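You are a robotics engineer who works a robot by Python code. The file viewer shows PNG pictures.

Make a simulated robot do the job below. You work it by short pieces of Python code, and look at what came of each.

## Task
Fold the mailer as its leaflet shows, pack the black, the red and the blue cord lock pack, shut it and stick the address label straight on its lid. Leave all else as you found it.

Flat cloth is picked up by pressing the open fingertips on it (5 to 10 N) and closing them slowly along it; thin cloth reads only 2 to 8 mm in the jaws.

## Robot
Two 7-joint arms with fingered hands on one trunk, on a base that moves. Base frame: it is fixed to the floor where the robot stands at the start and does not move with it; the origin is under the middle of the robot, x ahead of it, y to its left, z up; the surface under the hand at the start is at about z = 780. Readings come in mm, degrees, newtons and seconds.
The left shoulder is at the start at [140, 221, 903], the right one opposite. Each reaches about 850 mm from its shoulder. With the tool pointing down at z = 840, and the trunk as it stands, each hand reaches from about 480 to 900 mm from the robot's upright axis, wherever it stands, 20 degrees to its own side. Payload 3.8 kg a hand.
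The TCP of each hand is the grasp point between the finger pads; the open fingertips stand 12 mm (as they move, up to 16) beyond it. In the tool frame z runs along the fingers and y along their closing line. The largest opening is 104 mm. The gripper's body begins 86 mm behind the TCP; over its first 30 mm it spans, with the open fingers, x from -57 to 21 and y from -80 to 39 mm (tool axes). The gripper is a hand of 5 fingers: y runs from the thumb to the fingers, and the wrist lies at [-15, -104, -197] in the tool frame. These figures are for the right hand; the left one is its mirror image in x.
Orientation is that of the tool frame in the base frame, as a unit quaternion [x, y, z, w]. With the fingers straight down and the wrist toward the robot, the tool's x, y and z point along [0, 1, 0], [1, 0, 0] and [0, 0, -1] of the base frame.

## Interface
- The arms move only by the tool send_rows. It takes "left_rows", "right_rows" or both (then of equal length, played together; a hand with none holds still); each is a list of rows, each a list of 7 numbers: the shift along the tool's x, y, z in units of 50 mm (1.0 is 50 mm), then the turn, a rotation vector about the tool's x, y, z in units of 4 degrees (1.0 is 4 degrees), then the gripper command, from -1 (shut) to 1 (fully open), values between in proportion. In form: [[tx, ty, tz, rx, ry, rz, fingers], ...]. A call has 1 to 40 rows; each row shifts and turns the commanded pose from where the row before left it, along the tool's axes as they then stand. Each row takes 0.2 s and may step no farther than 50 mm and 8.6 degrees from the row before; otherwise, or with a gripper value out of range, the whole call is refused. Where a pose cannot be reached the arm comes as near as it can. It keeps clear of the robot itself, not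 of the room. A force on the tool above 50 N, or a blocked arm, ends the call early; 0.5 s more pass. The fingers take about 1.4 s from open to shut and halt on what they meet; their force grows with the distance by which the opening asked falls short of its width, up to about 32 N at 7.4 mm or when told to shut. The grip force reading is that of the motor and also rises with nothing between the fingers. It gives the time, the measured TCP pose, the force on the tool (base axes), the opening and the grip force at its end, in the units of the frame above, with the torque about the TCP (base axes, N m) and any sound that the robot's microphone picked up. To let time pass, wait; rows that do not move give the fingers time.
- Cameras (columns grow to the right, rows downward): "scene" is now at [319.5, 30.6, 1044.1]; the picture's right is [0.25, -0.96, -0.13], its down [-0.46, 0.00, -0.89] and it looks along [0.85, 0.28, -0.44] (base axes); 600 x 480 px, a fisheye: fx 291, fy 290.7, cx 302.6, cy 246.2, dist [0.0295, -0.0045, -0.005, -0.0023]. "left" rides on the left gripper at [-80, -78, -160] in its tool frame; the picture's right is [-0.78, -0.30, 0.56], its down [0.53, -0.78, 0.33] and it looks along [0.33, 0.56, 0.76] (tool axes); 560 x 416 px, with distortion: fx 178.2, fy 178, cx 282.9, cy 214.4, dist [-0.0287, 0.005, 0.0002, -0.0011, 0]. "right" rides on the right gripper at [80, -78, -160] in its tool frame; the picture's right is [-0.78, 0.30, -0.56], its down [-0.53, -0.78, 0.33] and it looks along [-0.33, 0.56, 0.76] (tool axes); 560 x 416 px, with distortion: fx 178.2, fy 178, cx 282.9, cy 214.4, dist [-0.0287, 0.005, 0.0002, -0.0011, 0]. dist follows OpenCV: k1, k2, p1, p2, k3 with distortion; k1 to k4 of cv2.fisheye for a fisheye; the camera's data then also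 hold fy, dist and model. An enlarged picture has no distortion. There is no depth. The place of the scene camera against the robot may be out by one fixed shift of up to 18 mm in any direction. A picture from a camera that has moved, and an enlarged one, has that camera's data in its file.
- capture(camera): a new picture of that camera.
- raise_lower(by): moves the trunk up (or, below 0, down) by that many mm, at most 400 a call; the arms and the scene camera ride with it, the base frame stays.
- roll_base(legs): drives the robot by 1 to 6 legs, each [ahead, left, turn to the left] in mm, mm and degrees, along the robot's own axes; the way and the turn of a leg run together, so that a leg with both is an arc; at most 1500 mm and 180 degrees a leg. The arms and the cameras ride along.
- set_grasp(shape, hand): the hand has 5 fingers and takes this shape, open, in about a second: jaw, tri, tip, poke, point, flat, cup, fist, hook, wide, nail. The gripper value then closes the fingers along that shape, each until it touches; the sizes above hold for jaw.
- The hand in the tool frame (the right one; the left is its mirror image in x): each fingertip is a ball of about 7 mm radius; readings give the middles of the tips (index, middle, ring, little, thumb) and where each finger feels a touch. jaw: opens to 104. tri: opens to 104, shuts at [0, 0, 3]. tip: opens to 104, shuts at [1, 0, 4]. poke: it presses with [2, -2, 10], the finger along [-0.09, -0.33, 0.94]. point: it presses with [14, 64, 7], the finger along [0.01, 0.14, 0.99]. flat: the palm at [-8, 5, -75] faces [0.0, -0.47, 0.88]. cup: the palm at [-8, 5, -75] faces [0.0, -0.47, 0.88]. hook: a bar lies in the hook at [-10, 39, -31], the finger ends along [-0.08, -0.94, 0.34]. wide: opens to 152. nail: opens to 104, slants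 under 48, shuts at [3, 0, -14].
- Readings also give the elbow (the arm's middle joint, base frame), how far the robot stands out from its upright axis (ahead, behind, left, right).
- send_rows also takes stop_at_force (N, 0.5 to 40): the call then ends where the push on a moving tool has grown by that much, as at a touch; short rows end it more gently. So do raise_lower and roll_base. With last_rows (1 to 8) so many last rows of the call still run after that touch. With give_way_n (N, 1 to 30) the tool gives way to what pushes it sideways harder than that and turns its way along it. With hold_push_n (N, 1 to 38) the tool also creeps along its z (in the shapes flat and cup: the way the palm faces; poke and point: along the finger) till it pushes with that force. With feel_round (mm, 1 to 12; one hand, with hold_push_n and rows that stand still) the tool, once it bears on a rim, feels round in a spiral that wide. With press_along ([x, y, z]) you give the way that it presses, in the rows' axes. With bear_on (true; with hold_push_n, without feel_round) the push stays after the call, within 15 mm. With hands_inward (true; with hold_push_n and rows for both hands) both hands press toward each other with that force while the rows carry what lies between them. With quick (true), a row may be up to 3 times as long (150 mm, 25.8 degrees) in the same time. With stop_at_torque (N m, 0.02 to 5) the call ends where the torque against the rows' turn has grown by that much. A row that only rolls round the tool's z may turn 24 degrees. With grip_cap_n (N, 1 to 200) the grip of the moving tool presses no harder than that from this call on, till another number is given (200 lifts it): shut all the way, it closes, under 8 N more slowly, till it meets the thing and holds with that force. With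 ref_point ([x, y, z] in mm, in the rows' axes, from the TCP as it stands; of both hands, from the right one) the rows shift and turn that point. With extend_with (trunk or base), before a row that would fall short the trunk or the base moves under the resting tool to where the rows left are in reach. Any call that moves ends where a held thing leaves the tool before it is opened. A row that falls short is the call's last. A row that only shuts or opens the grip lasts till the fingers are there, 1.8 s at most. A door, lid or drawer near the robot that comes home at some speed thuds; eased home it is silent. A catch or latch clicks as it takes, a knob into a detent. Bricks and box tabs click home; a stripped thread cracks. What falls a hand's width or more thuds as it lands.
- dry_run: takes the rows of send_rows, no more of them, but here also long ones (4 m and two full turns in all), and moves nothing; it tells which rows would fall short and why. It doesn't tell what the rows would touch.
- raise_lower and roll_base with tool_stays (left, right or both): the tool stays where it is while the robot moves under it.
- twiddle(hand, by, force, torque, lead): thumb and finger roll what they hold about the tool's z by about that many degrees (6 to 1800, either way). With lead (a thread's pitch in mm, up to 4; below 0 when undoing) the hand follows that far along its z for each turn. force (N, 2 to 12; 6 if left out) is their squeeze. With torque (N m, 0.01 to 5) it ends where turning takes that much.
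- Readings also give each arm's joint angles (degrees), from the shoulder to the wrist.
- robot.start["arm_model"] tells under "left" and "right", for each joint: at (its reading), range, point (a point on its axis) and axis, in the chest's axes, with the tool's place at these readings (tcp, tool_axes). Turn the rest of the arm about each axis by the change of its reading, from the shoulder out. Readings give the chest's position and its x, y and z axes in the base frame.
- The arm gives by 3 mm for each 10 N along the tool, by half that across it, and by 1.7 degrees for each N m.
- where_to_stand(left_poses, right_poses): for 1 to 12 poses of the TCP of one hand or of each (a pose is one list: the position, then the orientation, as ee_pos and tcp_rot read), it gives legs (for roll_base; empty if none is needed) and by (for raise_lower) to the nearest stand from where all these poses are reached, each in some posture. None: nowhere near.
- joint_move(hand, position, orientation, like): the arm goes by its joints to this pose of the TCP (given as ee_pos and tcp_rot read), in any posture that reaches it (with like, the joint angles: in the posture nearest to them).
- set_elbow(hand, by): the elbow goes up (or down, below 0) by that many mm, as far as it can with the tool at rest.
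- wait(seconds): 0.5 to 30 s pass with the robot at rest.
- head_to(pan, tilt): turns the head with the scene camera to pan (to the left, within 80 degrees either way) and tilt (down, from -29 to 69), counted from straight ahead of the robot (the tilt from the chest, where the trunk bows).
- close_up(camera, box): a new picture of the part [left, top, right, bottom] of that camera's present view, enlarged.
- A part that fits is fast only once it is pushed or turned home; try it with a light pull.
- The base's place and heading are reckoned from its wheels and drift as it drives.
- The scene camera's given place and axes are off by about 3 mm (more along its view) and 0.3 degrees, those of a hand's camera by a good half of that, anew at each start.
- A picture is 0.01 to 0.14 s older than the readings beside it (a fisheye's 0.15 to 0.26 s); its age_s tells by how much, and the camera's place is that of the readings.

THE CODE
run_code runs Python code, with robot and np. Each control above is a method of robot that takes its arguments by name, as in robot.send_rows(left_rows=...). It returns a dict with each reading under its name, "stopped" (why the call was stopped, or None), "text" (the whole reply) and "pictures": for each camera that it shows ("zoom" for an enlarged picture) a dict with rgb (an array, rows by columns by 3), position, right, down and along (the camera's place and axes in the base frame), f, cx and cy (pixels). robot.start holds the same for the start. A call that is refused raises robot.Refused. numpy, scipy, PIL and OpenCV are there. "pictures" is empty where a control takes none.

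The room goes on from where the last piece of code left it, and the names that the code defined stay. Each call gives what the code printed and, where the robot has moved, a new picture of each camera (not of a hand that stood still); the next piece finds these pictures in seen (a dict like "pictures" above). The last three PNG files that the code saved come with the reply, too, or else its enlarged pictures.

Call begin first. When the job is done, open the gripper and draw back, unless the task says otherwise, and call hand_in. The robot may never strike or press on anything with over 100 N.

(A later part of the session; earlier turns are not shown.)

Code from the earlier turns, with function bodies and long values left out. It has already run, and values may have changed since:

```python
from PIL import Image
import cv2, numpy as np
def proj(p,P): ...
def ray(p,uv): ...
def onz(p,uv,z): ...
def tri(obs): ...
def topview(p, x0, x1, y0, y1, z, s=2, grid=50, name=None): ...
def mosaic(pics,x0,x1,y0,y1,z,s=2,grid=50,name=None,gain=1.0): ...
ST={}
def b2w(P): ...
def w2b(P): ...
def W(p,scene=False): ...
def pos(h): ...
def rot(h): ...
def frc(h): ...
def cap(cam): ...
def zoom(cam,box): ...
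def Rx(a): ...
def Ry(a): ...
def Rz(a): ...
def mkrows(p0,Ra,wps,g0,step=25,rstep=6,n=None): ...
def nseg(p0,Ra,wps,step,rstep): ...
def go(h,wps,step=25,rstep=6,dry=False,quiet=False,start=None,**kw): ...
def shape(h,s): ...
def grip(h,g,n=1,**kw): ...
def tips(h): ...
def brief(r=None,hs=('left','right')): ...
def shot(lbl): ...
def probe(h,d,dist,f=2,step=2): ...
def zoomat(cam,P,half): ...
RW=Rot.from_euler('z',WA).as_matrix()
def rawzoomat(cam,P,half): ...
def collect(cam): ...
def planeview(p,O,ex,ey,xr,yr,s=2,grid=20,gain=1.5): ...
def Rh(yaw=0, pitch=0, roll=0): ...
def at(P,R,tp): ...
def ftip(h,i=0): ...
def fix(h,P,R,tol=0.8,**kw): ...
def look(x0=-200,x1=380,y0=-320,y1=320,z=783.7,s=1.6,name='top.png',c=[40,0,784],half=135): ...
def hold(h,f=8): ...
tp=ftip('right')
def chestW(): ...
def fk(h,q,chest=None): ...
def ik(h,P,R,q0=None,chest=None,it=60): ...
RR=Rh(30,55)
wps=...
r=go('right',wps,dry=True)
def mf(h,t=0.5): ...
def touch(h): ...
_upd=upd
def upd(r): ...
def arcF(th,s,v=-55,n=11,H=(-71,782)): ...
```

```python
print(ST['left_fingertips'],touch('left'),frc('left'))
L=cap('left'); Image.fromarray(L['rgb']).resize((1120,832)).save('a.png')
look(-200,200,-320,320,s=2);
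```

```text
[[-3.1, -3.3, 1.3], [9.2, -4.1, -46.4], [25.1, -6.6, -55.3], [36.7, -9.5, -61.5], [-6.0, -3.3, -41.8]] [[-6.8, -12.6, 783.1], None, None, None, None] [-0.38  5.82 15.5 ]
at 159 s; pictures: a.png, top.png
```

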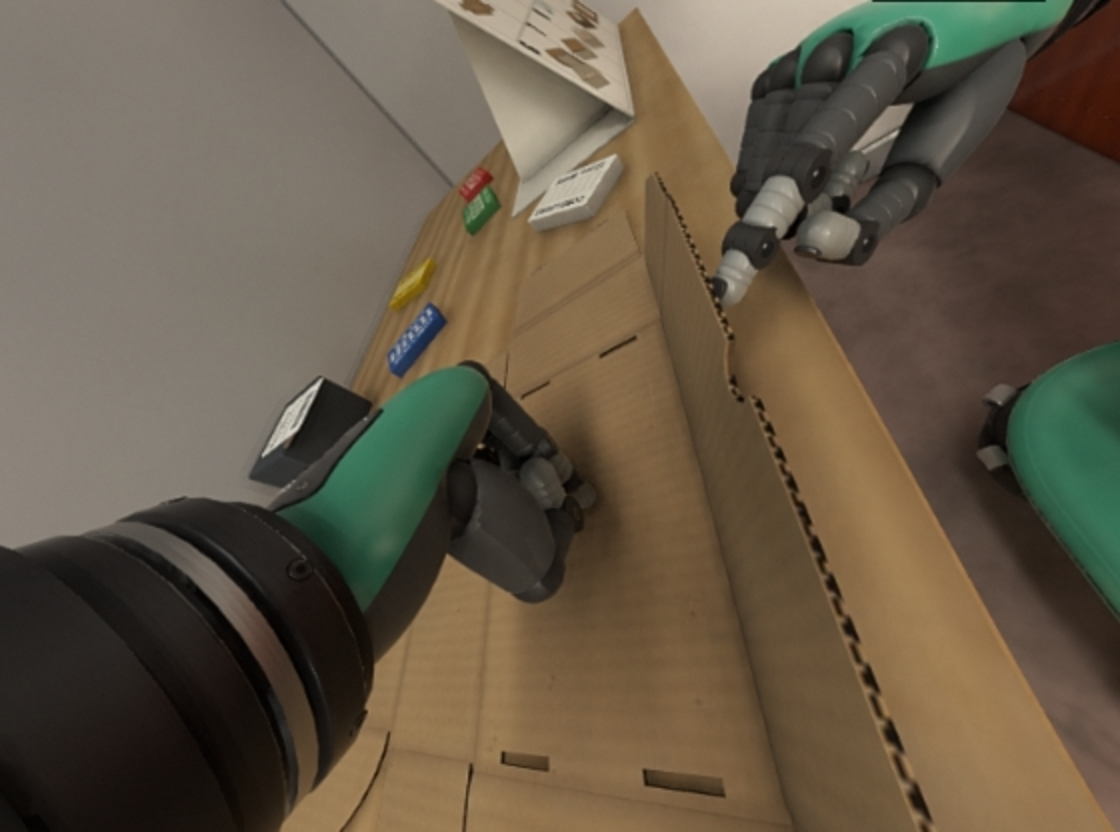

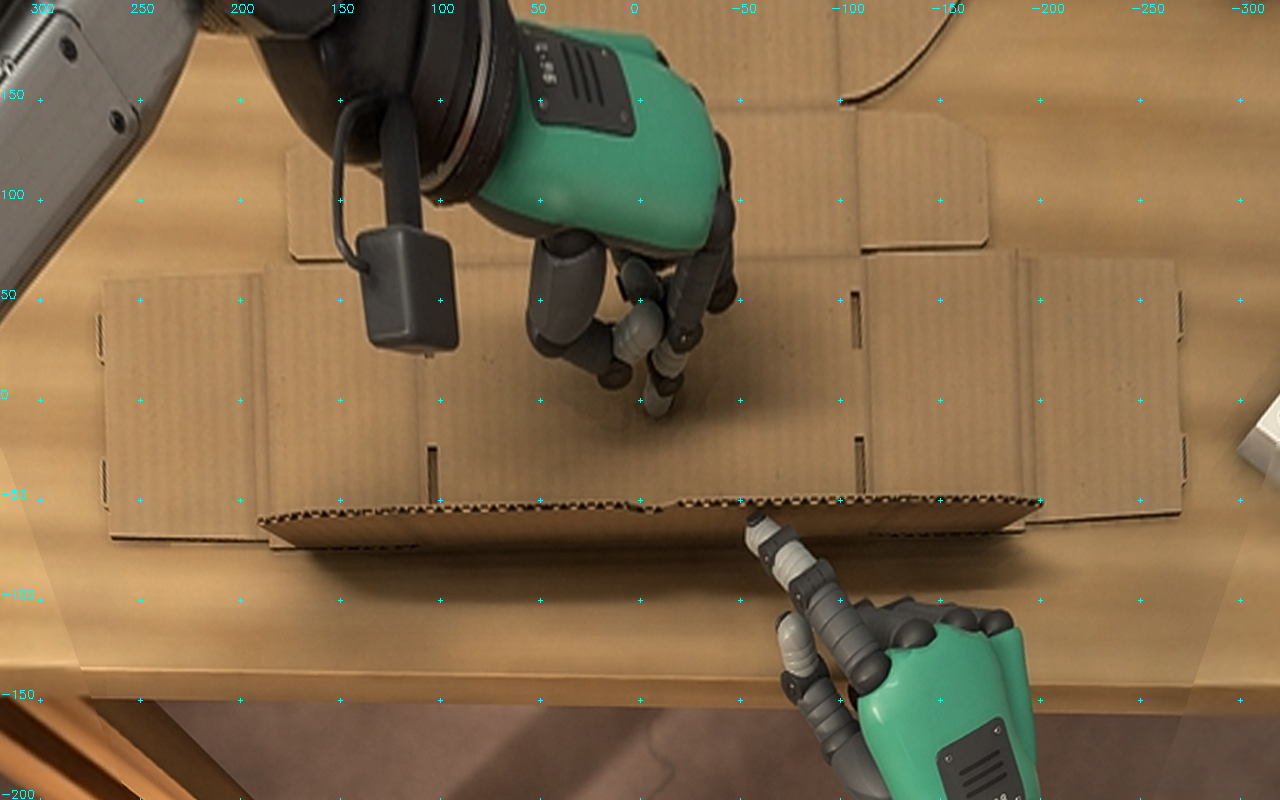

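```python
ZT=783.7
def T(R=np.eye(3),t=(0,0,0)):
    M=np.eye(4); M[:3,:3]=R; M[:3,3]=t; return M
# each panel frame: x along the hinge, y outward from the hinge, z = inner face normal
def child(par,org,yaw,ang): return par@T(Rz(yaw),list(org)+[0])@T(Rx(ang))
def rect(a,b,h): return [(a,0),(a,h),(b,h),(b,0)]
def model(m):
    g=lambda k:m.get(k,0)
    B=T(Rz(g('yaw'))@Ry(g('pitch'))@Rx(g('roll')),[g('u'),g('v'),ZT+g('z')]); F={'base':B}; O={'base':[(-68.5,-112),(68.5,-112),(68.5,112),(-68.5,112)]}
    F['F']=child(B,(-68.5,0),90,g('F')); O['F']=[(-109.3,0),(-109.3,74),(-11,74),(-8,66),(0,63),(8,66),(11,74),(109.3,74),(109.3,0)]
    F['B']=child(B,(68.5,0),-90,g('B')); O['B']=rect(-109.3,109.3,74)
    ear=[(2.5,0),(2.5,60),(6,64),(56,64),(70,39),(72,0)]
    for k,par,sg in(('FL','F',1),('FR','F',-1),('BR','B',1),('BL','B',-1)):
        F[k]=child(F[par],(sg*109.3,0),-90*sg,g(k)); O[k]=[(-sg*a,b) for a,b in ear]
    for k,sg in(('L',1),('R',-1)):
        F[k]=child(B,(0,sg*112),0 if sg>0 else 180,g(k)); O[k]=rect(-69.5,69.5,75)
        F[k+'1']=child(F[k],(0,75),0,g(k+'1')); O[k+'1']=rect(-66,66,7)
        F[k+'2']=child(F[k+'1'],(0,7),0,g(k+'2')); O[k+'2']=[(-66,0),(-63,73),(-48,73),(-47,75.5),(-25,75.5),(-24,73),(24,73),(25,75.5),(47,75.5),(48,73),(63,73),(66,0)]
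    F['lid']=child(F['B'],(0,74),0,g('lid')); O['lid']=rect(-102,102,134)
    F['T']=child(F['lid'],(0,134),0,g('T')); O['T']=[(-97,0),(-97,50),(-91,64),(-77,70),(77,70),(91,64),(97,50),(97,0)]
    dust=[(2,0),(5,14),(14,29),(34,49),(58,66),(105,66),(128,0)]
    for k,sg in(('DR',1),('DL',-1)):
        F[k]=child(F['lid'],(sg*102,0),-90*sg,g(k)); O[k]=[(-sg*a,b) for a,b in dust]
    P={k:(np.c_[np.array(O[k],float),np.zeros(len(O[k])),np.ones(len(O[k]))]@F[k].T)[:,:3] for k in F}
    return F,P
def overlay(p,m,name=None,scale=1,gain=1.4,col=(0,255,255),only=None):
    im=cv2.resize(np.clip(p['rgb']*gain,0,255).astype(np.uint8),None,fx=scale,fy=scale,interpolation=cv2.INTER_CUBIC)
    F,P=model(m)
    for k,pts in P.items():
        if only and k not in only: continue
        pts=np.vstack([pts,pts[:1]]); d=np.vstack([np.linspace(a,b,8) for a,b in zip(pts[:-1],pts[1:])])
        uv=(proj(p,d)+0.5)*scale-0.5
        for a,b in zip(uv[:-1],uv[1:]):
            if np.abs(np.r_[a,b]).max()<4000: cv2.line(im,tuple((a*8).astype(int)),tuple((b*8).astype(int)),col,1,cv2.LINE_AA,3)
    if name: Image.fromarray(im).save(name)
    return im
P0=pos('right')
go('right',[at(arcF(65,62)+[-32,10,-2],Rh(30,50),tp)],step=4)
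upd(robot.wait(seconds=1.5))
M=dict(u=0,v=-1.5,yaw=1.2,F=45)
overlay(cap('left'),M,'a.png',2); overlay(zoomat('scene',[0,0,790],130),M,'b.png',2);
```

```text
right pos [-167.39  -77.66  781.3 ] F [-0.28  0.41 -0.1 ] w 96.1 gf 0.2 point
   left_still pressing with : 16
   left_touch : [[-5.2, 6.5, 11.2], None, None, None, None]
   right joints allow a turn about the tool's z of : [30.0, -280.0]
   err [-0.21 -0.9  -1.94] 0.7 deg
at 163 s; pictures: scene, right, a.png, b.png
```

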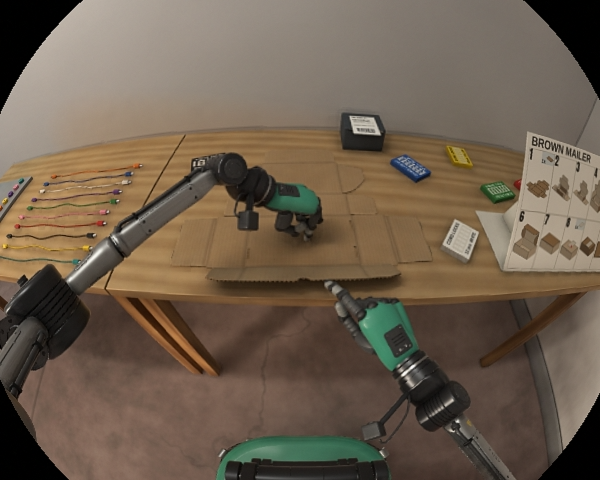

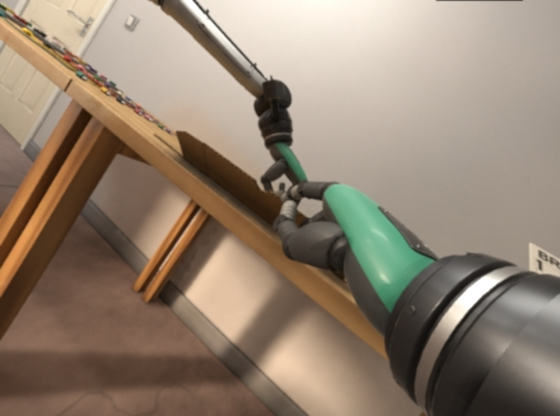

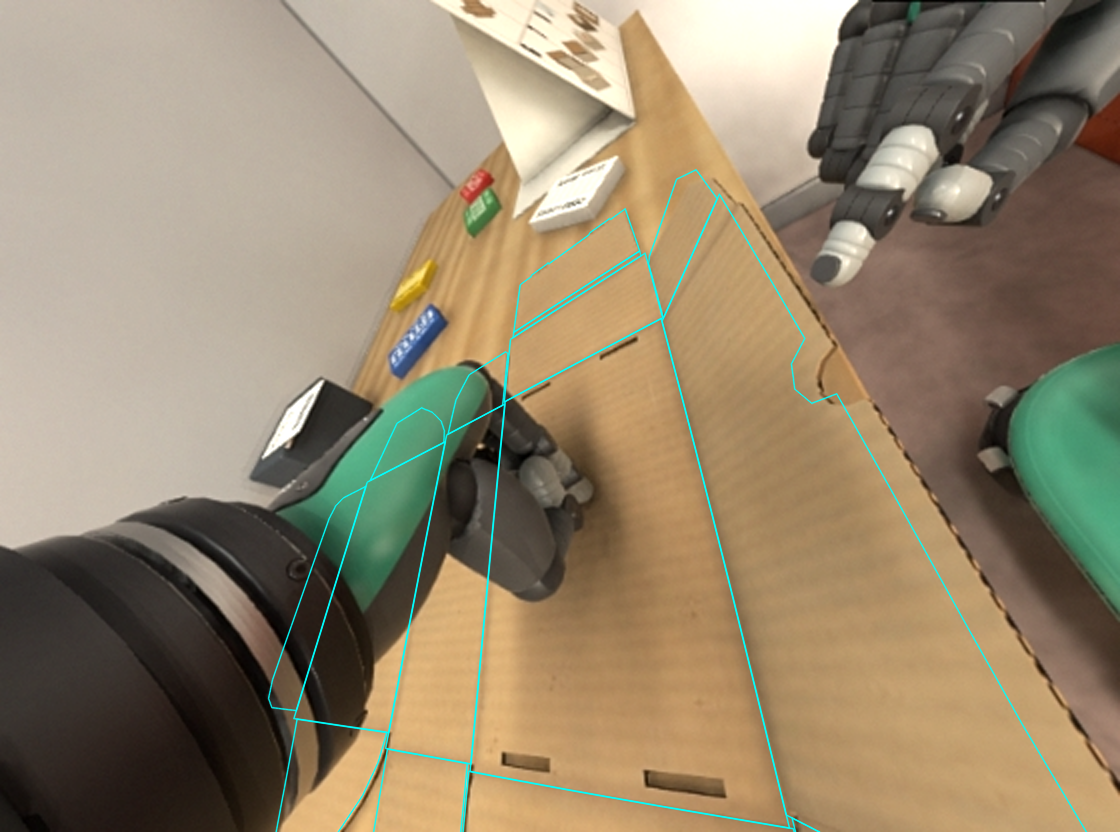

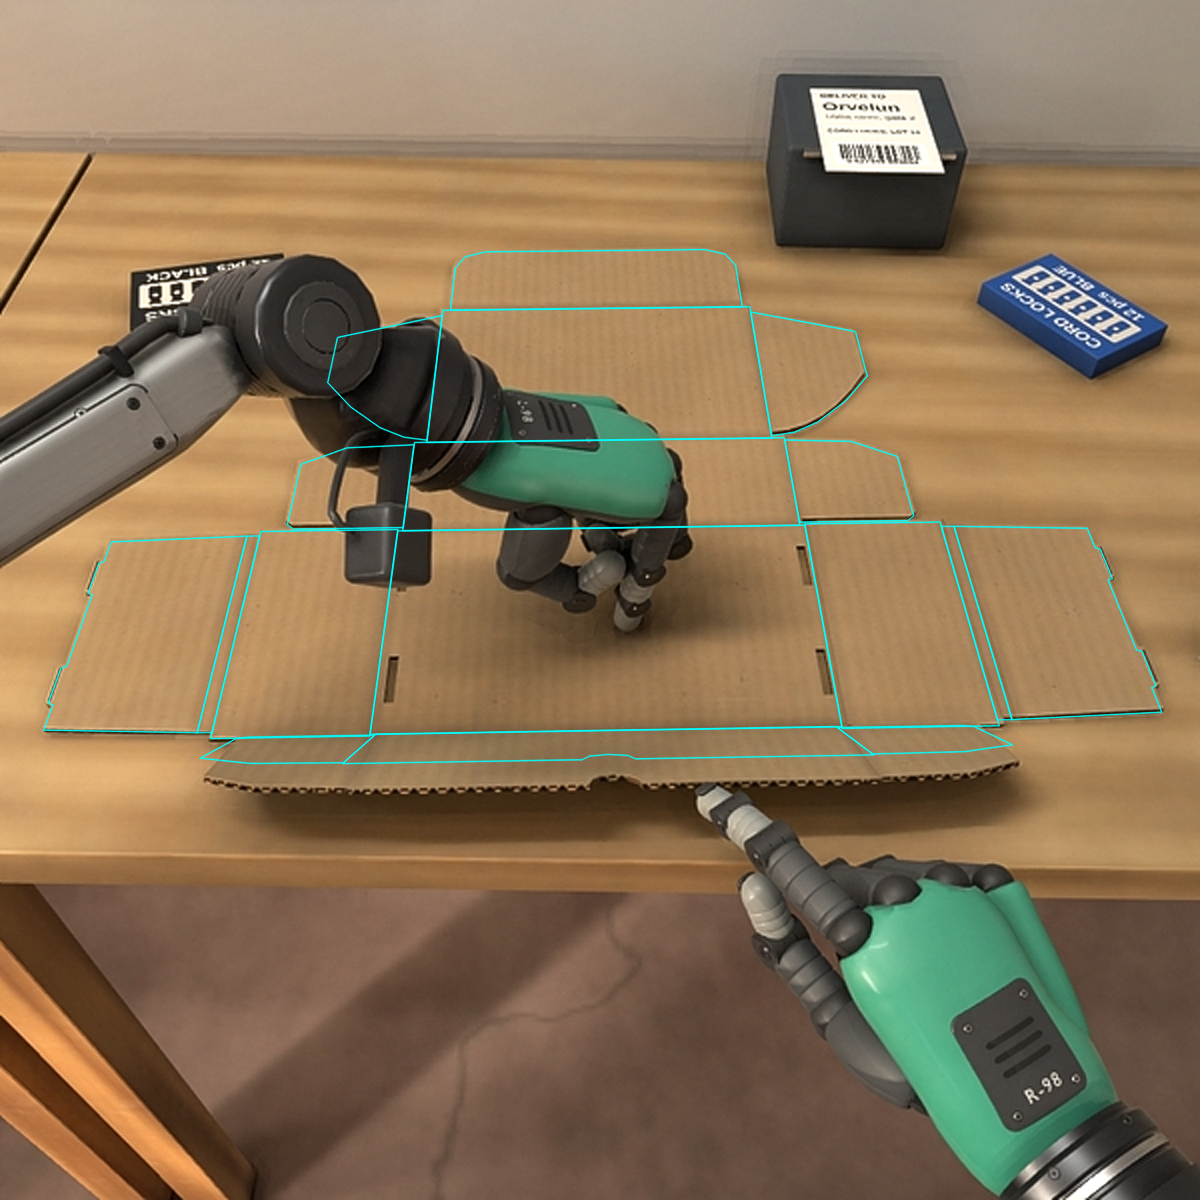

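```python
go('left',[(pos('left')+[0,0,35],None)],quiet=True)
shape('left','jaw')
RL=Rh(-85,0)
go('left',[([12,15,830],RL),([12,15,805],RL)])
probe('left',[0,0,-1],20,f=3); hold('left',12); print(touch('left'))
H=(-68.5,782)
wps=[at(arcF(th,s,v=-25,H=H),Rh(30,p),tp) for th,s,p in [(32,75,55),(45,62,55),(60,60,55),(75,60,50),(90,60,45)]]
go('right',wps,step=5); print(mf('right'),touch('right'))
for th,s,p in [(105,60,40),(118,60,35)]:
    go('right',[at(arcF(th,s,v=-25,H=H),Rh(30,p),tp)],step=5,quiet=True); print(th,tips('right')[0],mf('right'),touch('right'))
for i in range(3): print(mf('right',2))
M=dict(u=0,v=-1.5,yaw=1.2,F=118)
overlay(cap('left'),M,'a.png',2);
```

```text
left pos [ 13.56  15.48 803.3 ] F [-0.28 -0.22  0.6 ] w 98.6 gf 0.1 jaw
   left joints allow a turn about the tool's z of : [40.0, -180.0]
   err [ 1.56  0.48 -1.7 ] 0.1 deg
probe stopped in row 7 (left hand): the force on the tool changed by as much as was asked; the commanded pose now lies on the row's line, as far along as the tool got pos [ 13.69  15.23 795.4 ] F [-0.41  0.03  1.6 ] tip [ 12.69 -44.19 792.22]
left pos [ 12.96  14.31 792.7 ] F [-0.79  1.74 10.4 ] w 97.9 gf 0.1 jaw
   left_mean force : [-0.47, 1.34, 7.33]
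   left_still pressing with : 12
   left_touch : [None, [8.2, 61.2, 11.4], None, None, [-0.6, -59.7, 9.1]]
   right_mean force : [-0.16, -0.25, 0.11]
   left joints allow a turn about the tool's z of : [30.0, -180.0]
[None, [26.7, -46.1, 782.6], None, None, [7.1, 73.5, 782.4]]
right pos [-111.08  -57.93  798.6 ] F [-3.86 -0.19 -1.8 ] w 0.0 gf 0.1 point
   left_still pressing with : 12
   left_touch : [None, [8.1, 63.5, 11.1], None, None, [-3.4, -62.9, 8.1]]
   right_touch : [[10.3, 71.6, 5.3], None, None, None, None]
   right joints allow a turn about the tool's z of : [50.0, -290.0]
   err [-0.06  0.86  1.22] 0.5 deg
[-3.38 -0.38 -1.49] [[-71.0, -22.1, 845.9], None, None, None, None]
105 [-65.28 -22.99 844.78] [-2.94  1.8  -0.02] [[-54.8, -22.8, 844.1], None, None, None, None]
118 [-53.05 -24.35 842.93] [-2.61  1.47  2.17] [[-43.7, -22.5, 841.2], None, None, None, None]
[-2.11  0.53  2.06]
[-2.19 -0.27  1.01]
[-2.03  0.15  0.42]
at 184 s; pictures: scene, right, left, a.png
```

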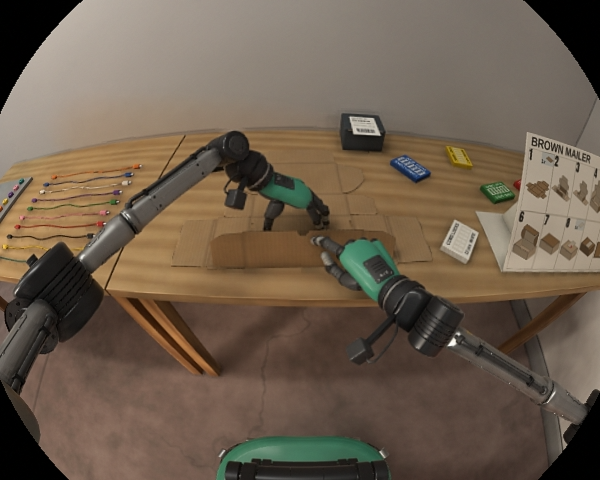

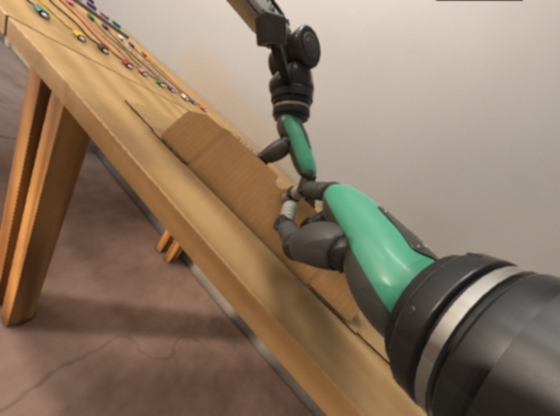

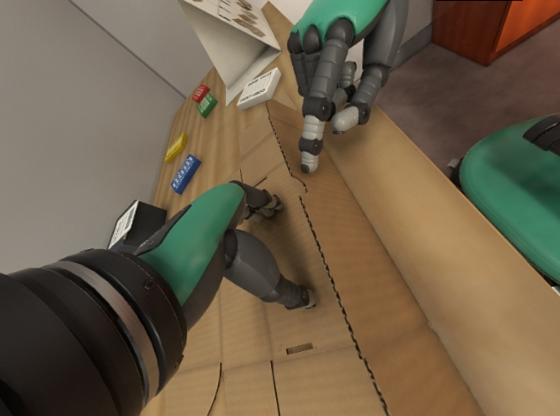

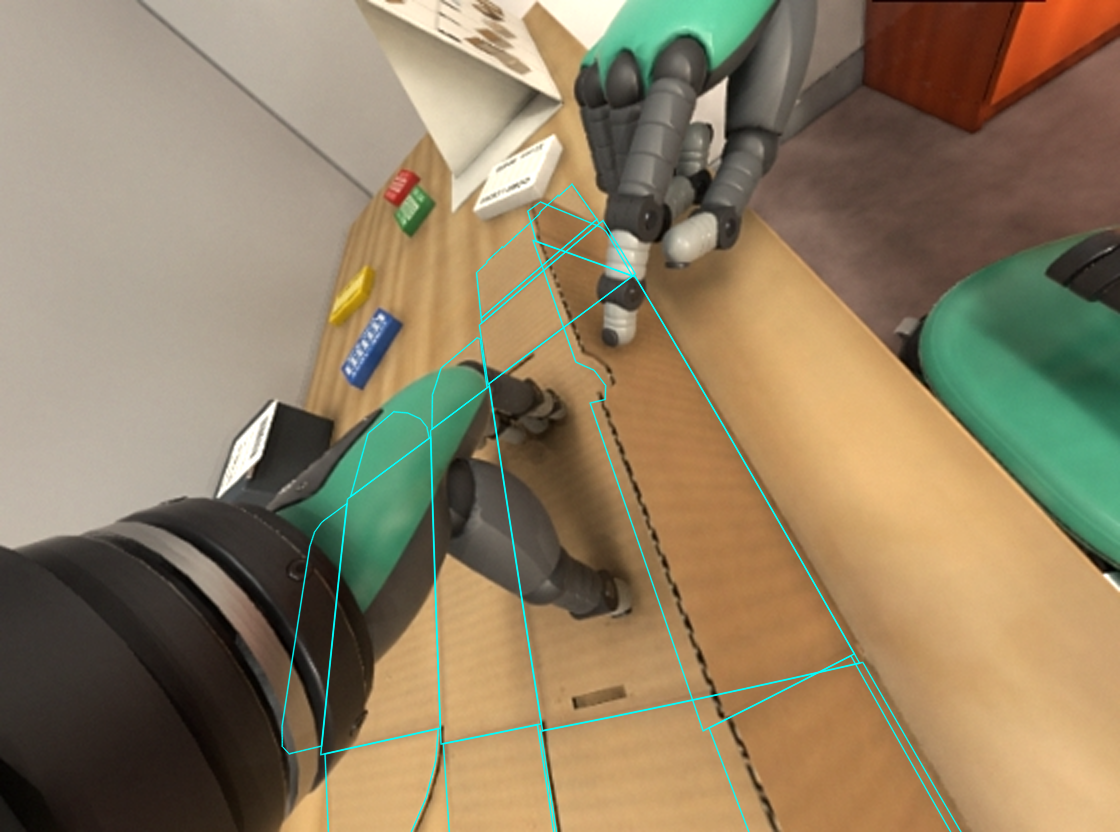

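```python
EDGE={'F':[((-100,74),(-15,74)),((15,74),(100,74))]}
def edgescore(p,m,k,segs):
    F,_=model(m); pts=np.vstack([np.linspace(a,b,40) for a,b in segs])
    P=(np.c_[pts,np.full(len(pts),-1.8),np.ones(len(pts))]@F[k].T)[:,:3]
    uv=proj(p,P).astype(np.float32); g=p['rgb'].astype(np.float32).mean(-1)
    ok=(uv[:,0]>0)&(uv[:,1]>0)&(uv[:,0]<g.shape[1]-1)&(uv[:,1]<g.shape[0]-1)
    return cv2.remap(g,uv[ok,0][None],uv[ok,1][None],cv2.INTER_LINEAR).mean() if ok.sum()>5 else np.nan
def scan(p,m,k,lo,hi,panel=None,segs=None):
    A=np.arange(lo,hi,0.5); s=np.array([edgescore(p,{**m,k:a},panel or k,segs or EDGE[k]) for a in A])
    from scipy.ndimage import median_filter
    d=s-median_filter(s,21,mode='nearest'); return A[np.nanargmin(d)]
print(scan(cap('left'),M,'F',90,130))
go('right',[at(arcF(70,62,v=-25,H=H),Rh(30,45),tp)],step=6,quiet=True)
for i in range(3):
    print(ST['t'],scan(cap('left'),M,'F',60,120)); upd(robot.wait(seconds=4))
M['F']=scan(cap('left'),M,'F',60,120); print(M)
overlay(cap('left'),M,'a.png',2);
```

```text
114.0
189.1 90.0
194.2 90.0
199.1 89.0
{'u': 0, 'v': -1.5, 'yaw': 1.2, 'F': np.float64(88.5)}
at 205 s; pictures: scene, right, a.png
```

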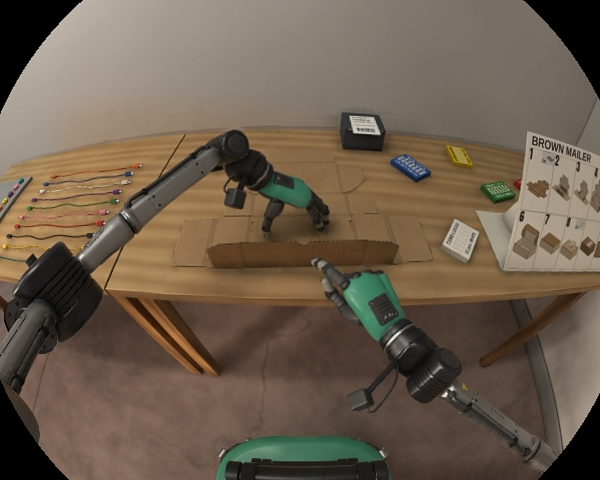

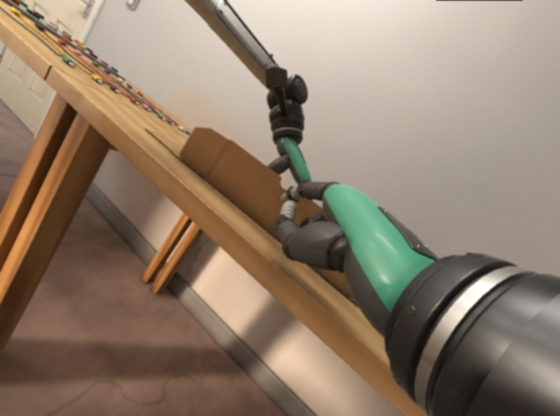

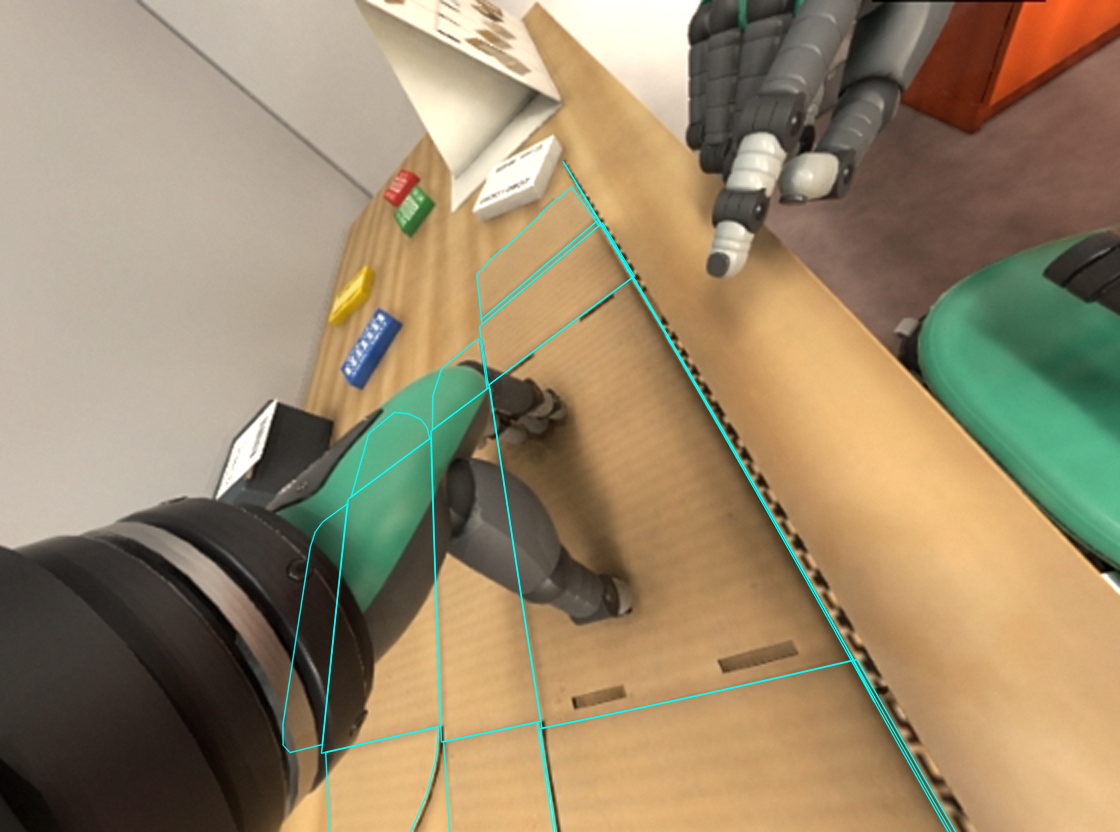

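```python
go('left',[(pos('left')+[0,0,110],None),([40,280,930],Rh(-70,0))],quiet=True)
go('right',[at([-110,-25,920],Rh(25,25),tp),([-75,20,925],Rh(1.2,0))],quiet=True)
shape('right','jaw'); grip('right',-0.1)
RR=Rh(1.2,0)
go('right',[([-71.5,62,900],RR)]); fix('right',[-71.5,62,900],RR)
print(scan(zoomat('scene',[-70,0,830],90),M,'F',70,110), scan(cap('left'),M,'F',70,110))
go('right',[([-72.5,62,833],RR)],step=10,stop_at_force=4)
overlay(zoomat('scene',[0,0,790],130),M,'b.png',2);
```

```text
right pos [-72.89  62.26 901.8 ] F [-1.11 -1.11  0.7 ] w 47.2 gf 0.0 jaw
   right joints allow a turn about the tool's z of : [20.0, -170.0]
   err [-1.39  0.26  1.8 ] 0.2 deg
90.5 94.0
right pos [-73.27  63.34 833.2 ] F [-0.66 -0.41 -0.2 ] w 47.2 gf 0.1 jaw
   right joints allow a turn about the tool's z of : [30.0, -160.0]
   err [-0.77  1.34  0.2 ] 0.2 deg
at 222 s; pictures: scene, right, left, b.png
```

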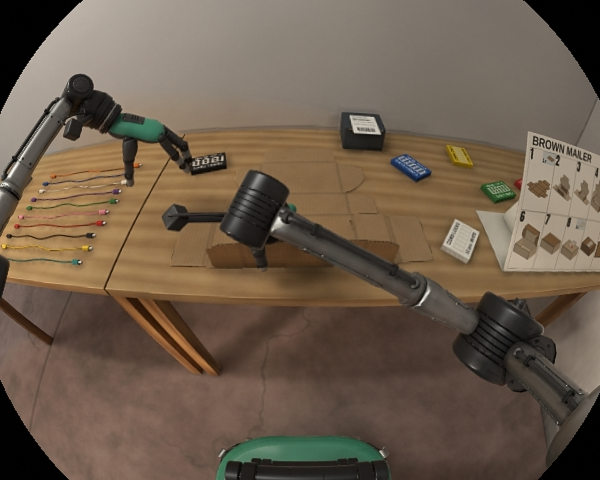

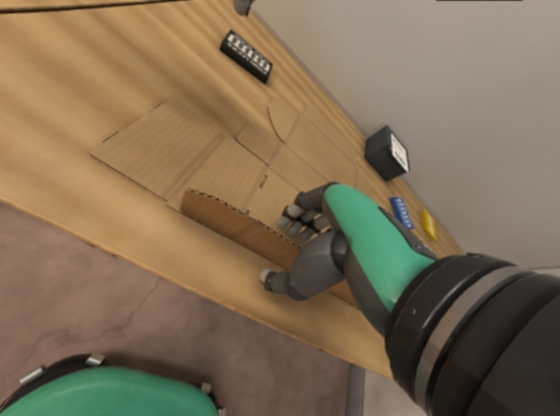

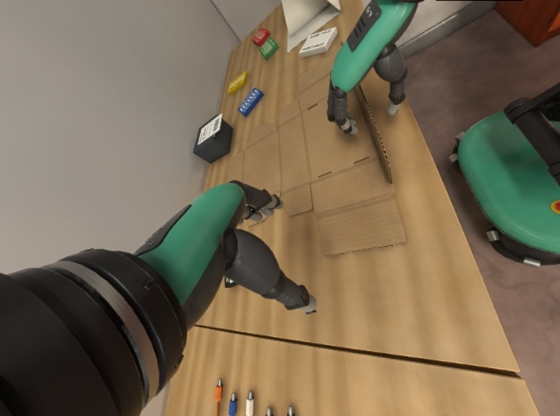

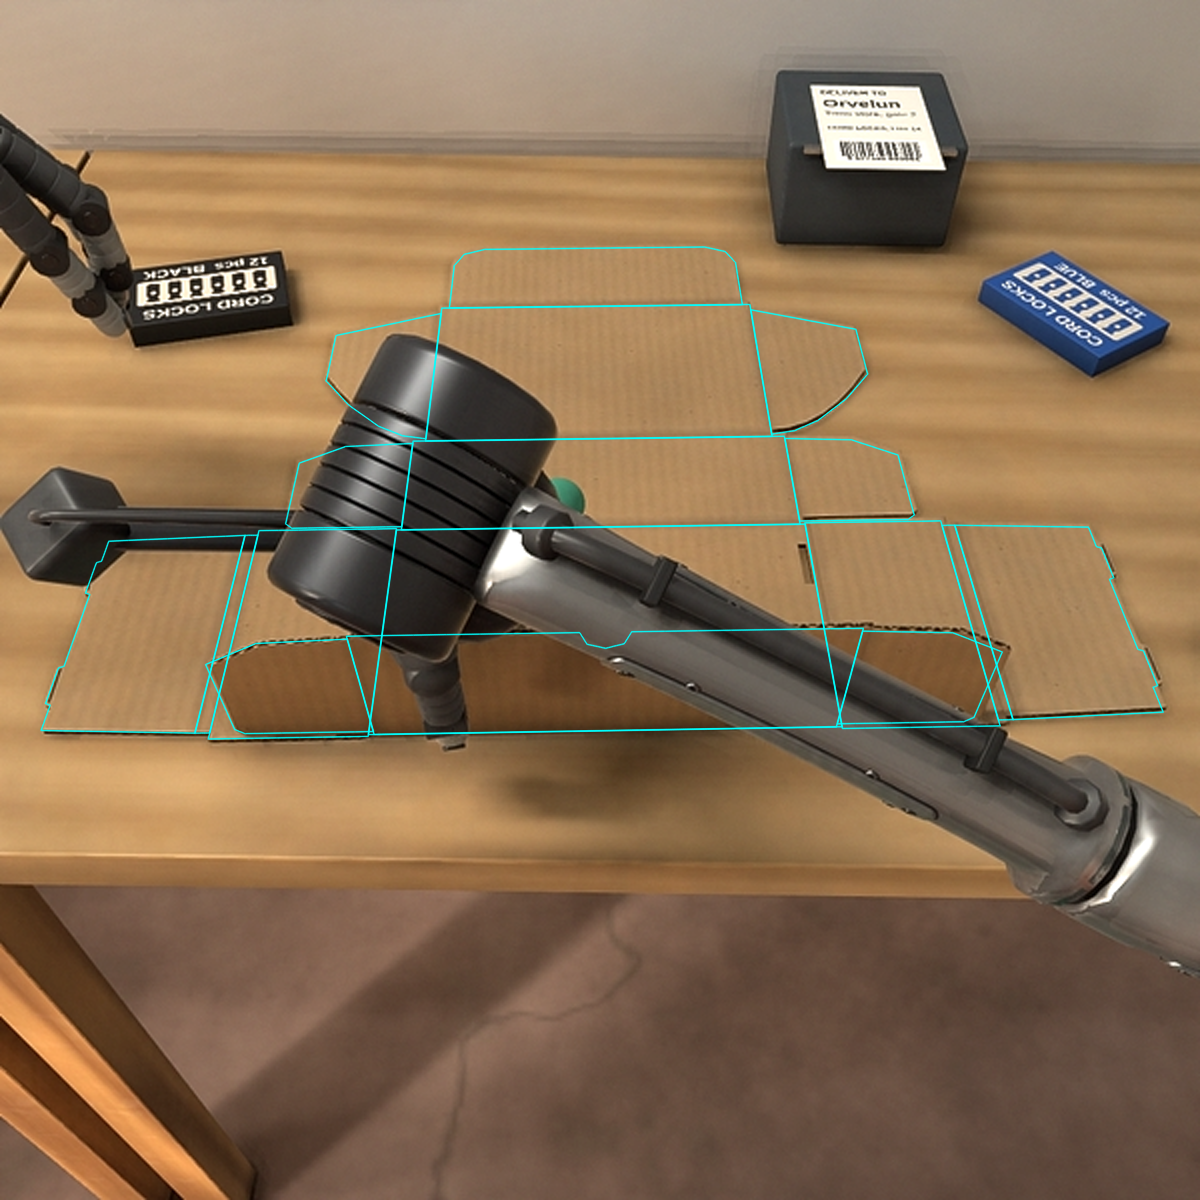

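```python
grip('right',-0.75); r=grip('right',-1,grip_cap_n=12); r=grip('right',-1,2); brief(r,('right',))
P=pos('right'); wps=[(P+[-90,50,2],Rh(0,0))]
r=go('right',wps,dry=True)
go('right',wps,step=6)
M.update(u=-90,v=47,yaw=0)
overlay(zoomat('scene',[-50,50,790],140),M,'b.png',2);overlay(cap('left'),M,'a.png',2);
```

```text
right pos [-72.95  63.66 833.3 ] F [-1.17 -0.03  0.9 ] w 0.2 gf 12.3 jaw
   left_mean force : [-0.07, 0.02, 0.03]
   right_mean force : [-0.11, 0.38, 0.01]
   right_touch : [[5.8, 1.3, 3.8], [-11.3, -0.1, 5.2], [-27.0, -1.0, 0.3], [-42.9, -3.0, -12.3], [0.8, -1.9, 2.5]]
   right joints allow a turn about the tool's z of : [30.0, -160.0]
every row is in reach
right fingertips at the last pose, as now bent (base frame): [[340.0, 304.0, 830.0], [344.0, 287.0, 830.0], [348.0, 271.0, 833.0], [352.0, 257.0, 846.0], [328.0, 294.0, 831.0]]
right pos [-162.16  111.98  834.3 ] F [ 1.55  0.85 -1.5 ] w 0.2 gf 12.4 jaw
   right_touch : [[6.9, 2.1, 3.7], [-10.6, 0.0, 4.0], [-27.7, -2.3, 1.6], None, [-0.6, -1.7, 2.3]]
   right joints allow a turn about the tool's z of : [10.0, -230.0]
   err [ 0.79 -1.67 -1.  ] 0.6 deg
at 229 s; pictures: scene, right, b.png, a.png
```

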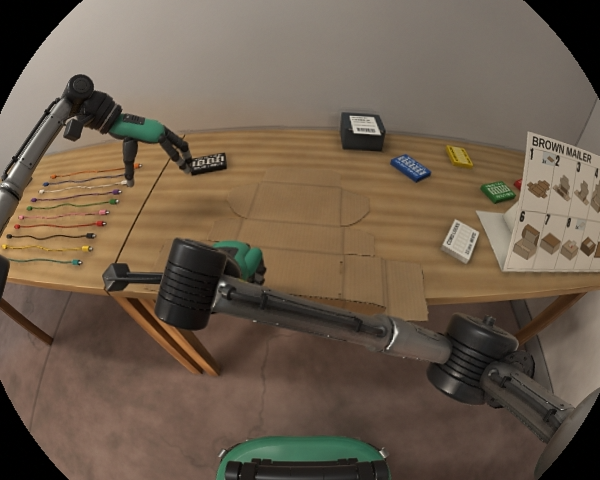

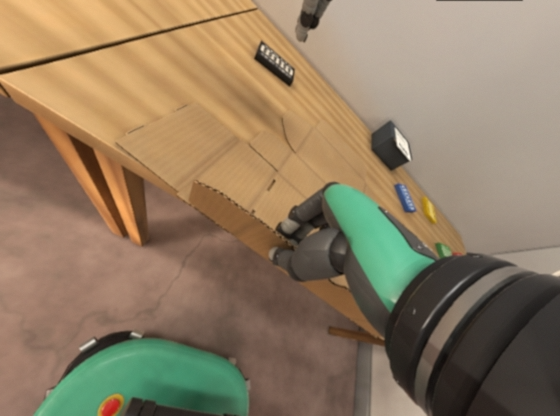

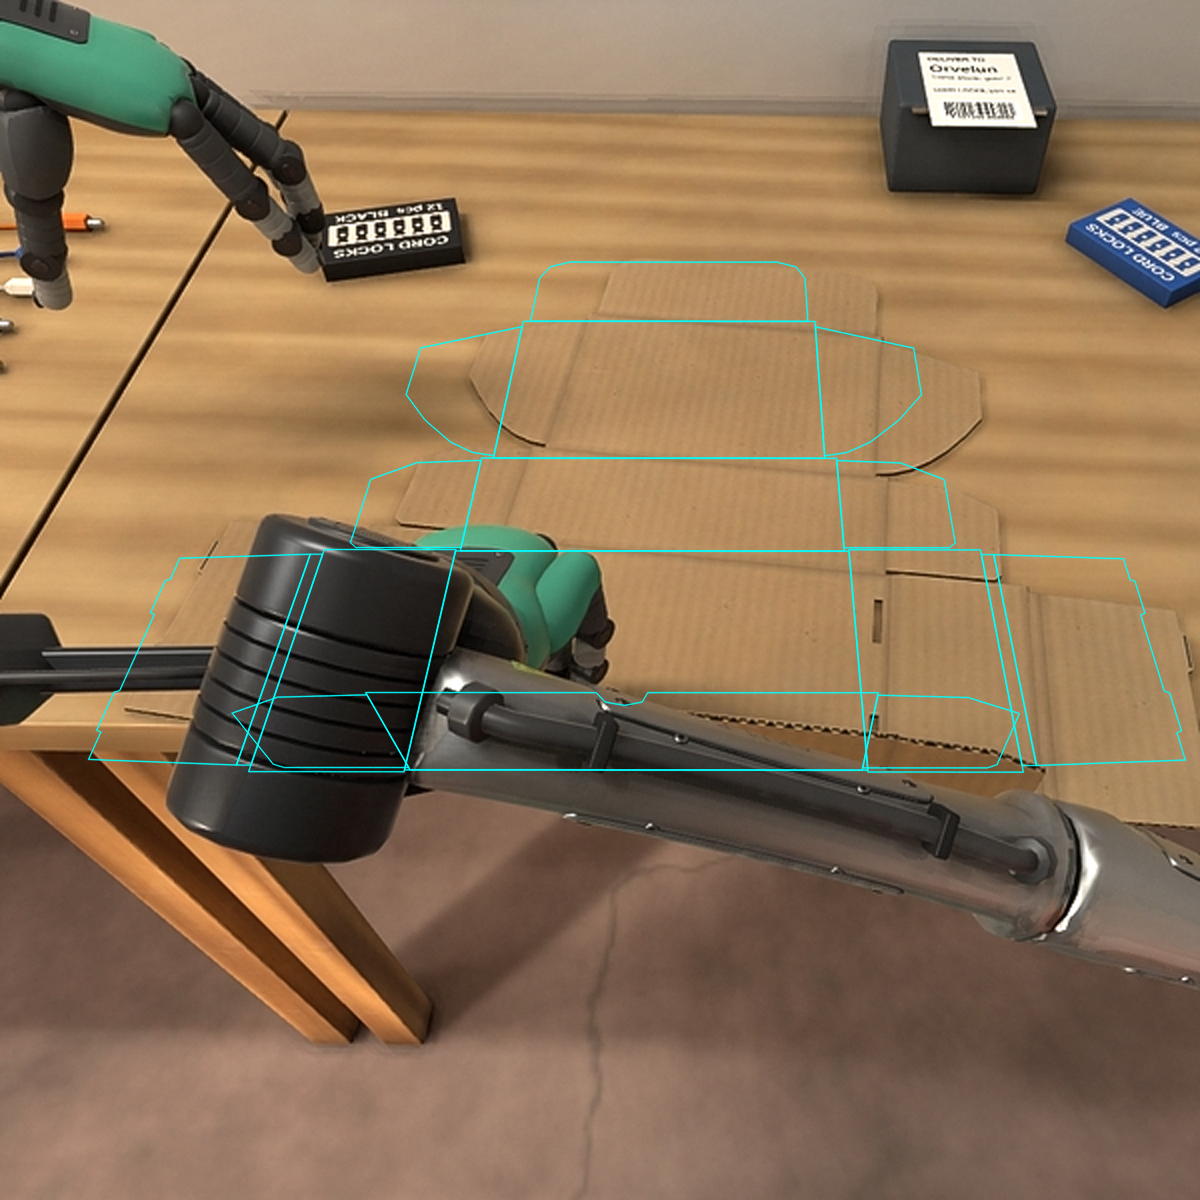

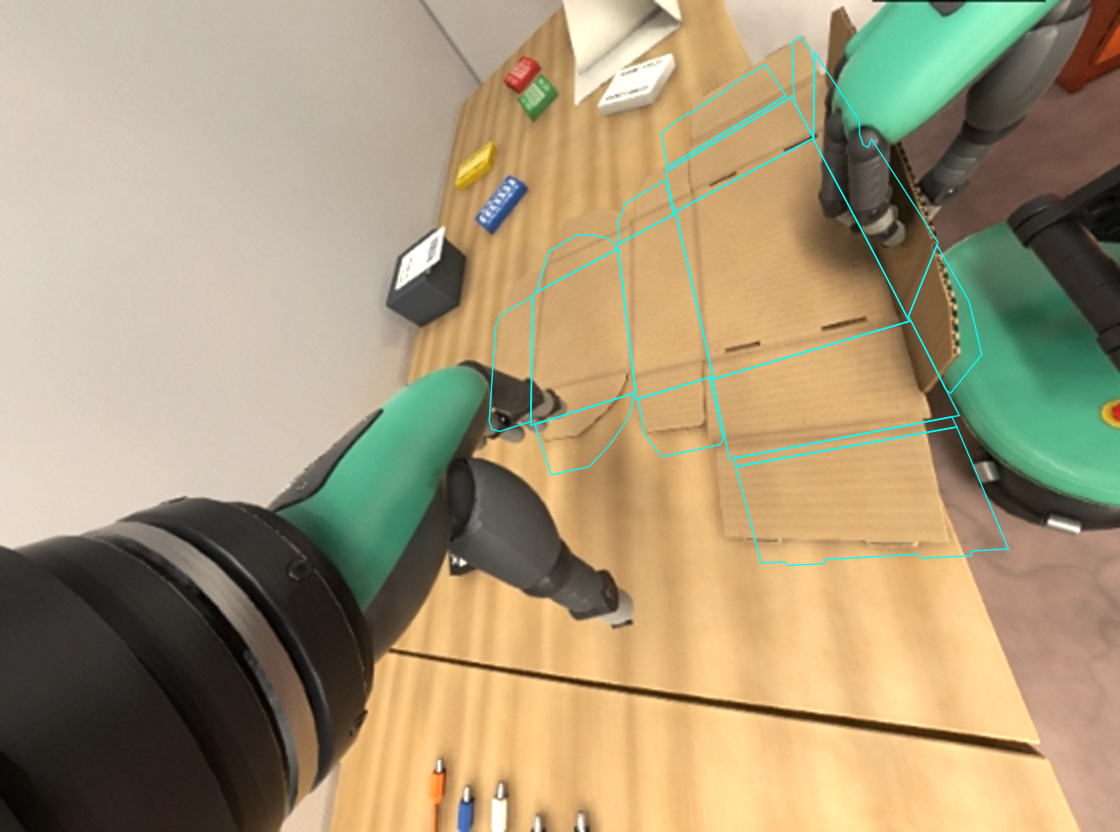

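```python
from scipy.optimize import least_squares
SL2=np.array([[36,106.2],[36,-106.2],[-36,106.2],[-36,-106.2]])
def findslots(p,m,rad=28):
    out=[]; Rm=Rz(m['yaw'])
    for i,s in enumerate(SL2):
        c=np.array([m['u'],m['v'],ZT])+Rm@np.r_[s,0]
        im=planeview(p,c,Rm@[0,-1,0],Rm@[-1,0,0],(-rad,rad),(-rad-12,rad+12),s=4,grid=0,gain=1)
        g=cv2.GaussianBlur(im.astype(np.float32).mean(-1),(0,0),1); bg=cv2.morphologyEx(g,cv2.MORPH_CLOSE,np.ones((1,41),np.uint8))
        n,lab,st,ce=cv2.connectedComponentsWithStats((g<0.82*bg).astype(np.uint8))
        best=None
        for k in range(1,n):
            pts=np.argwhere(lab==k)[:,::-1].astype(np.float32); (cx,cy),(w,h),a=cv2.minAreaRect(pts)
            if 104<max(w,h)<126 and 11<min(w,h)<27 and st[k,4]>0.6*w*h:
                d=np.hypot(cx/4-rad,cy/4-rad-12)
                if best is None or d<best[0]: best=(d,c+Rm@[-(cy/4-rad-12),-(cx/4-rad),0])
        if best: out.append((i,best[1][:2]))
    return out
def fitpose(ps,m,rad=28):
    o=sum([findslots(p,m,rad) for p in ps],[])
    if len(set(i for i,_ in o))<2: print('slots found:',o); return m
    f=lambda x:np.concatenate([x[:2]+Rz(x[2])[:2,:2]@SL2[i]-P for i,P in o])
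    r=least_squares(f,[m['u'],m['v'],m['yaw']],loss='soft_l1'); m.update(u=round(r.x[0],1),v=round(r.x[1],1),yaw=round(r.x[2],1))
    print('pose',r.x,'slots',[i for i,_ in o],'res',np.abs(r.fun).max().round(1)); return m
def Bp(x,y,z=ZT): return np.array([M['u'],M['v'],0])+Rz(M['yaw'])@[x,y,0]+[0,0,z]
M.update(u=-88,v=30,yaw=-6.5)
fitpose([zoomat('left',Bp(0,0),70)],M)
r=grip('right',-1,3,grip_cap_n=28)
P=pos('right'); go('right',[(P+[0,-6,0],Rh(14,0))],step=2,rstep=2)
fitpose([zoomat('left',Bp(0,0),70)],M)
overlay(cap('left'),M,'a.png',2);
```

```text
pose [-99.47  35.95  -6.86] slots [0, 1, 2, 3] res 1.1
right pos [-161.37  107.08  833.6 ] F [ 0.28 -0.41  0.3 ] w 0.2 gf 27.9 jaw
   right_touch : [[8.2, 2.4, 3.9], [-8.6, 0.0, 3.9], [-26.3, -3.1, -0.2], None, [-0.4, -0.7, 2.1]]
   right joints allow a turn about the tool's z of : [100.0, -230.0]
   err [ 0.57  1.38 -0.5 ] 0.3 deg
pose [-90.19  43.8    3.1 ] slots [0, 1, 2, 3] res 1.2
at 231 s; pictures: scene, right, a.png
```

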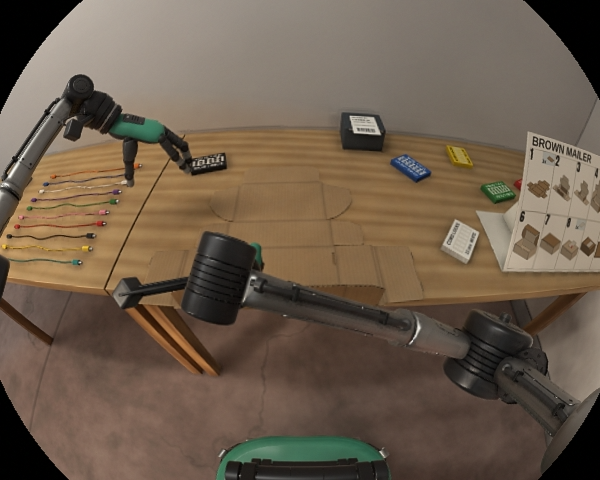

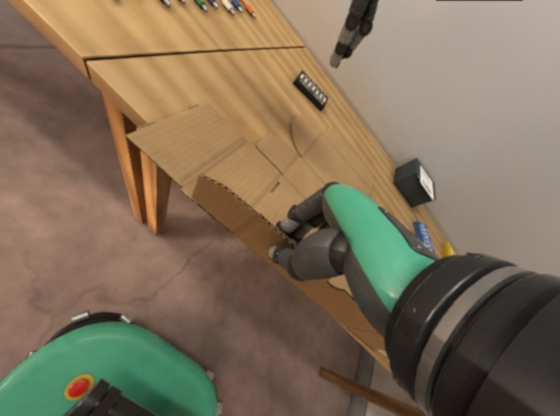

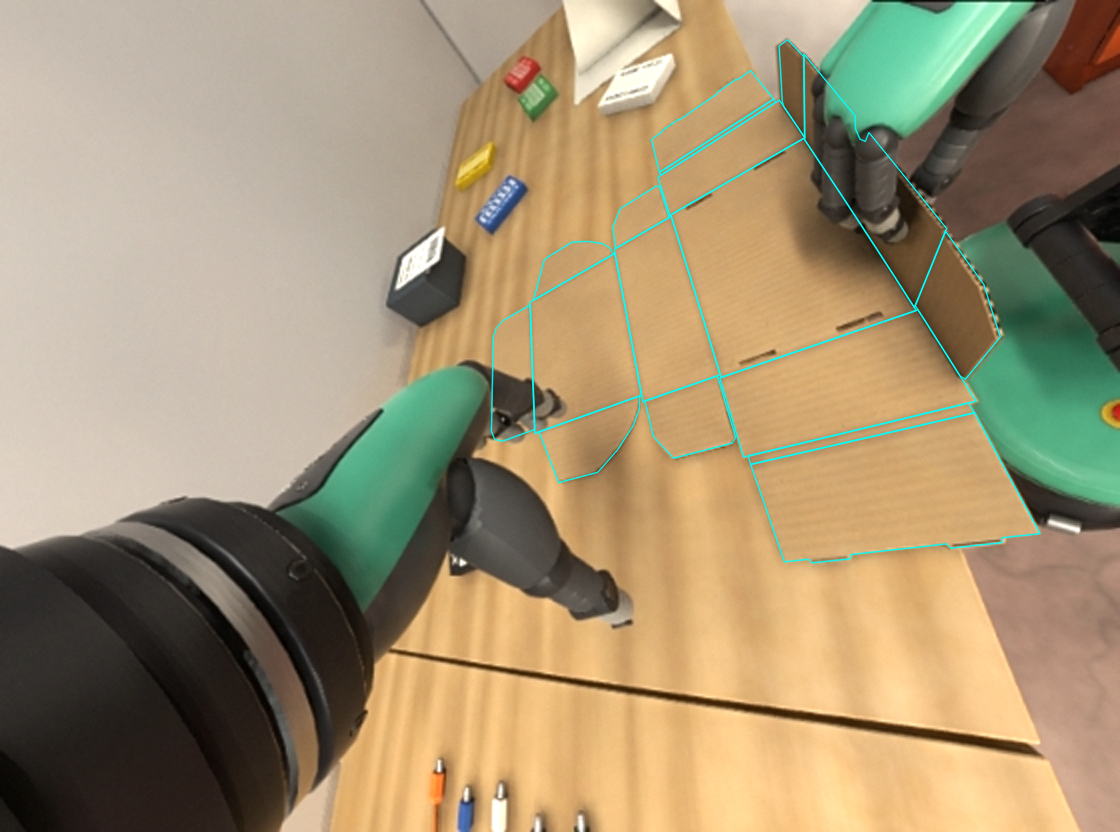

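```python
shape('left','flat')
go('left',[([-130,330,950],Rh(-120,10))])
L=cap('left'); Image.fromarray(L['rgb']).resize((1120,832)).save('a.png')
rb=b2w(np.r_[ST['robot x, y, heading'][:2],0]); print(rb,chestW()[0])
im=planeview(L,[0,rb[1]+70,0],[1,0,0],[0,0,-1],(-900,100),(-1200,0),s=0.8,grid=100); Image.fromarray(im).save('b.png')
```

```text
left pos [-131.78  330.99  950.4 ] F [-0.76  0.57  0.2 ] w 0.0 gf 0.1 flat
   right_touch : [[6.7, 3.2, 3.8], [-8.7, 0.7, 3.4], [-26.8, -3.2, 0.0], None, [0.5, -1.0, 2.2]]
   left joints allow a turn about the tool's z of : [70.0, -190.0]
   err [-1.78  0.99  0.4 ] 0.3 deg
[-577.39   -8.09    0.  ] [-554.52  -10.   1121.2 ]
at 235 s; pictures: scene, left, a.png, b.png
```

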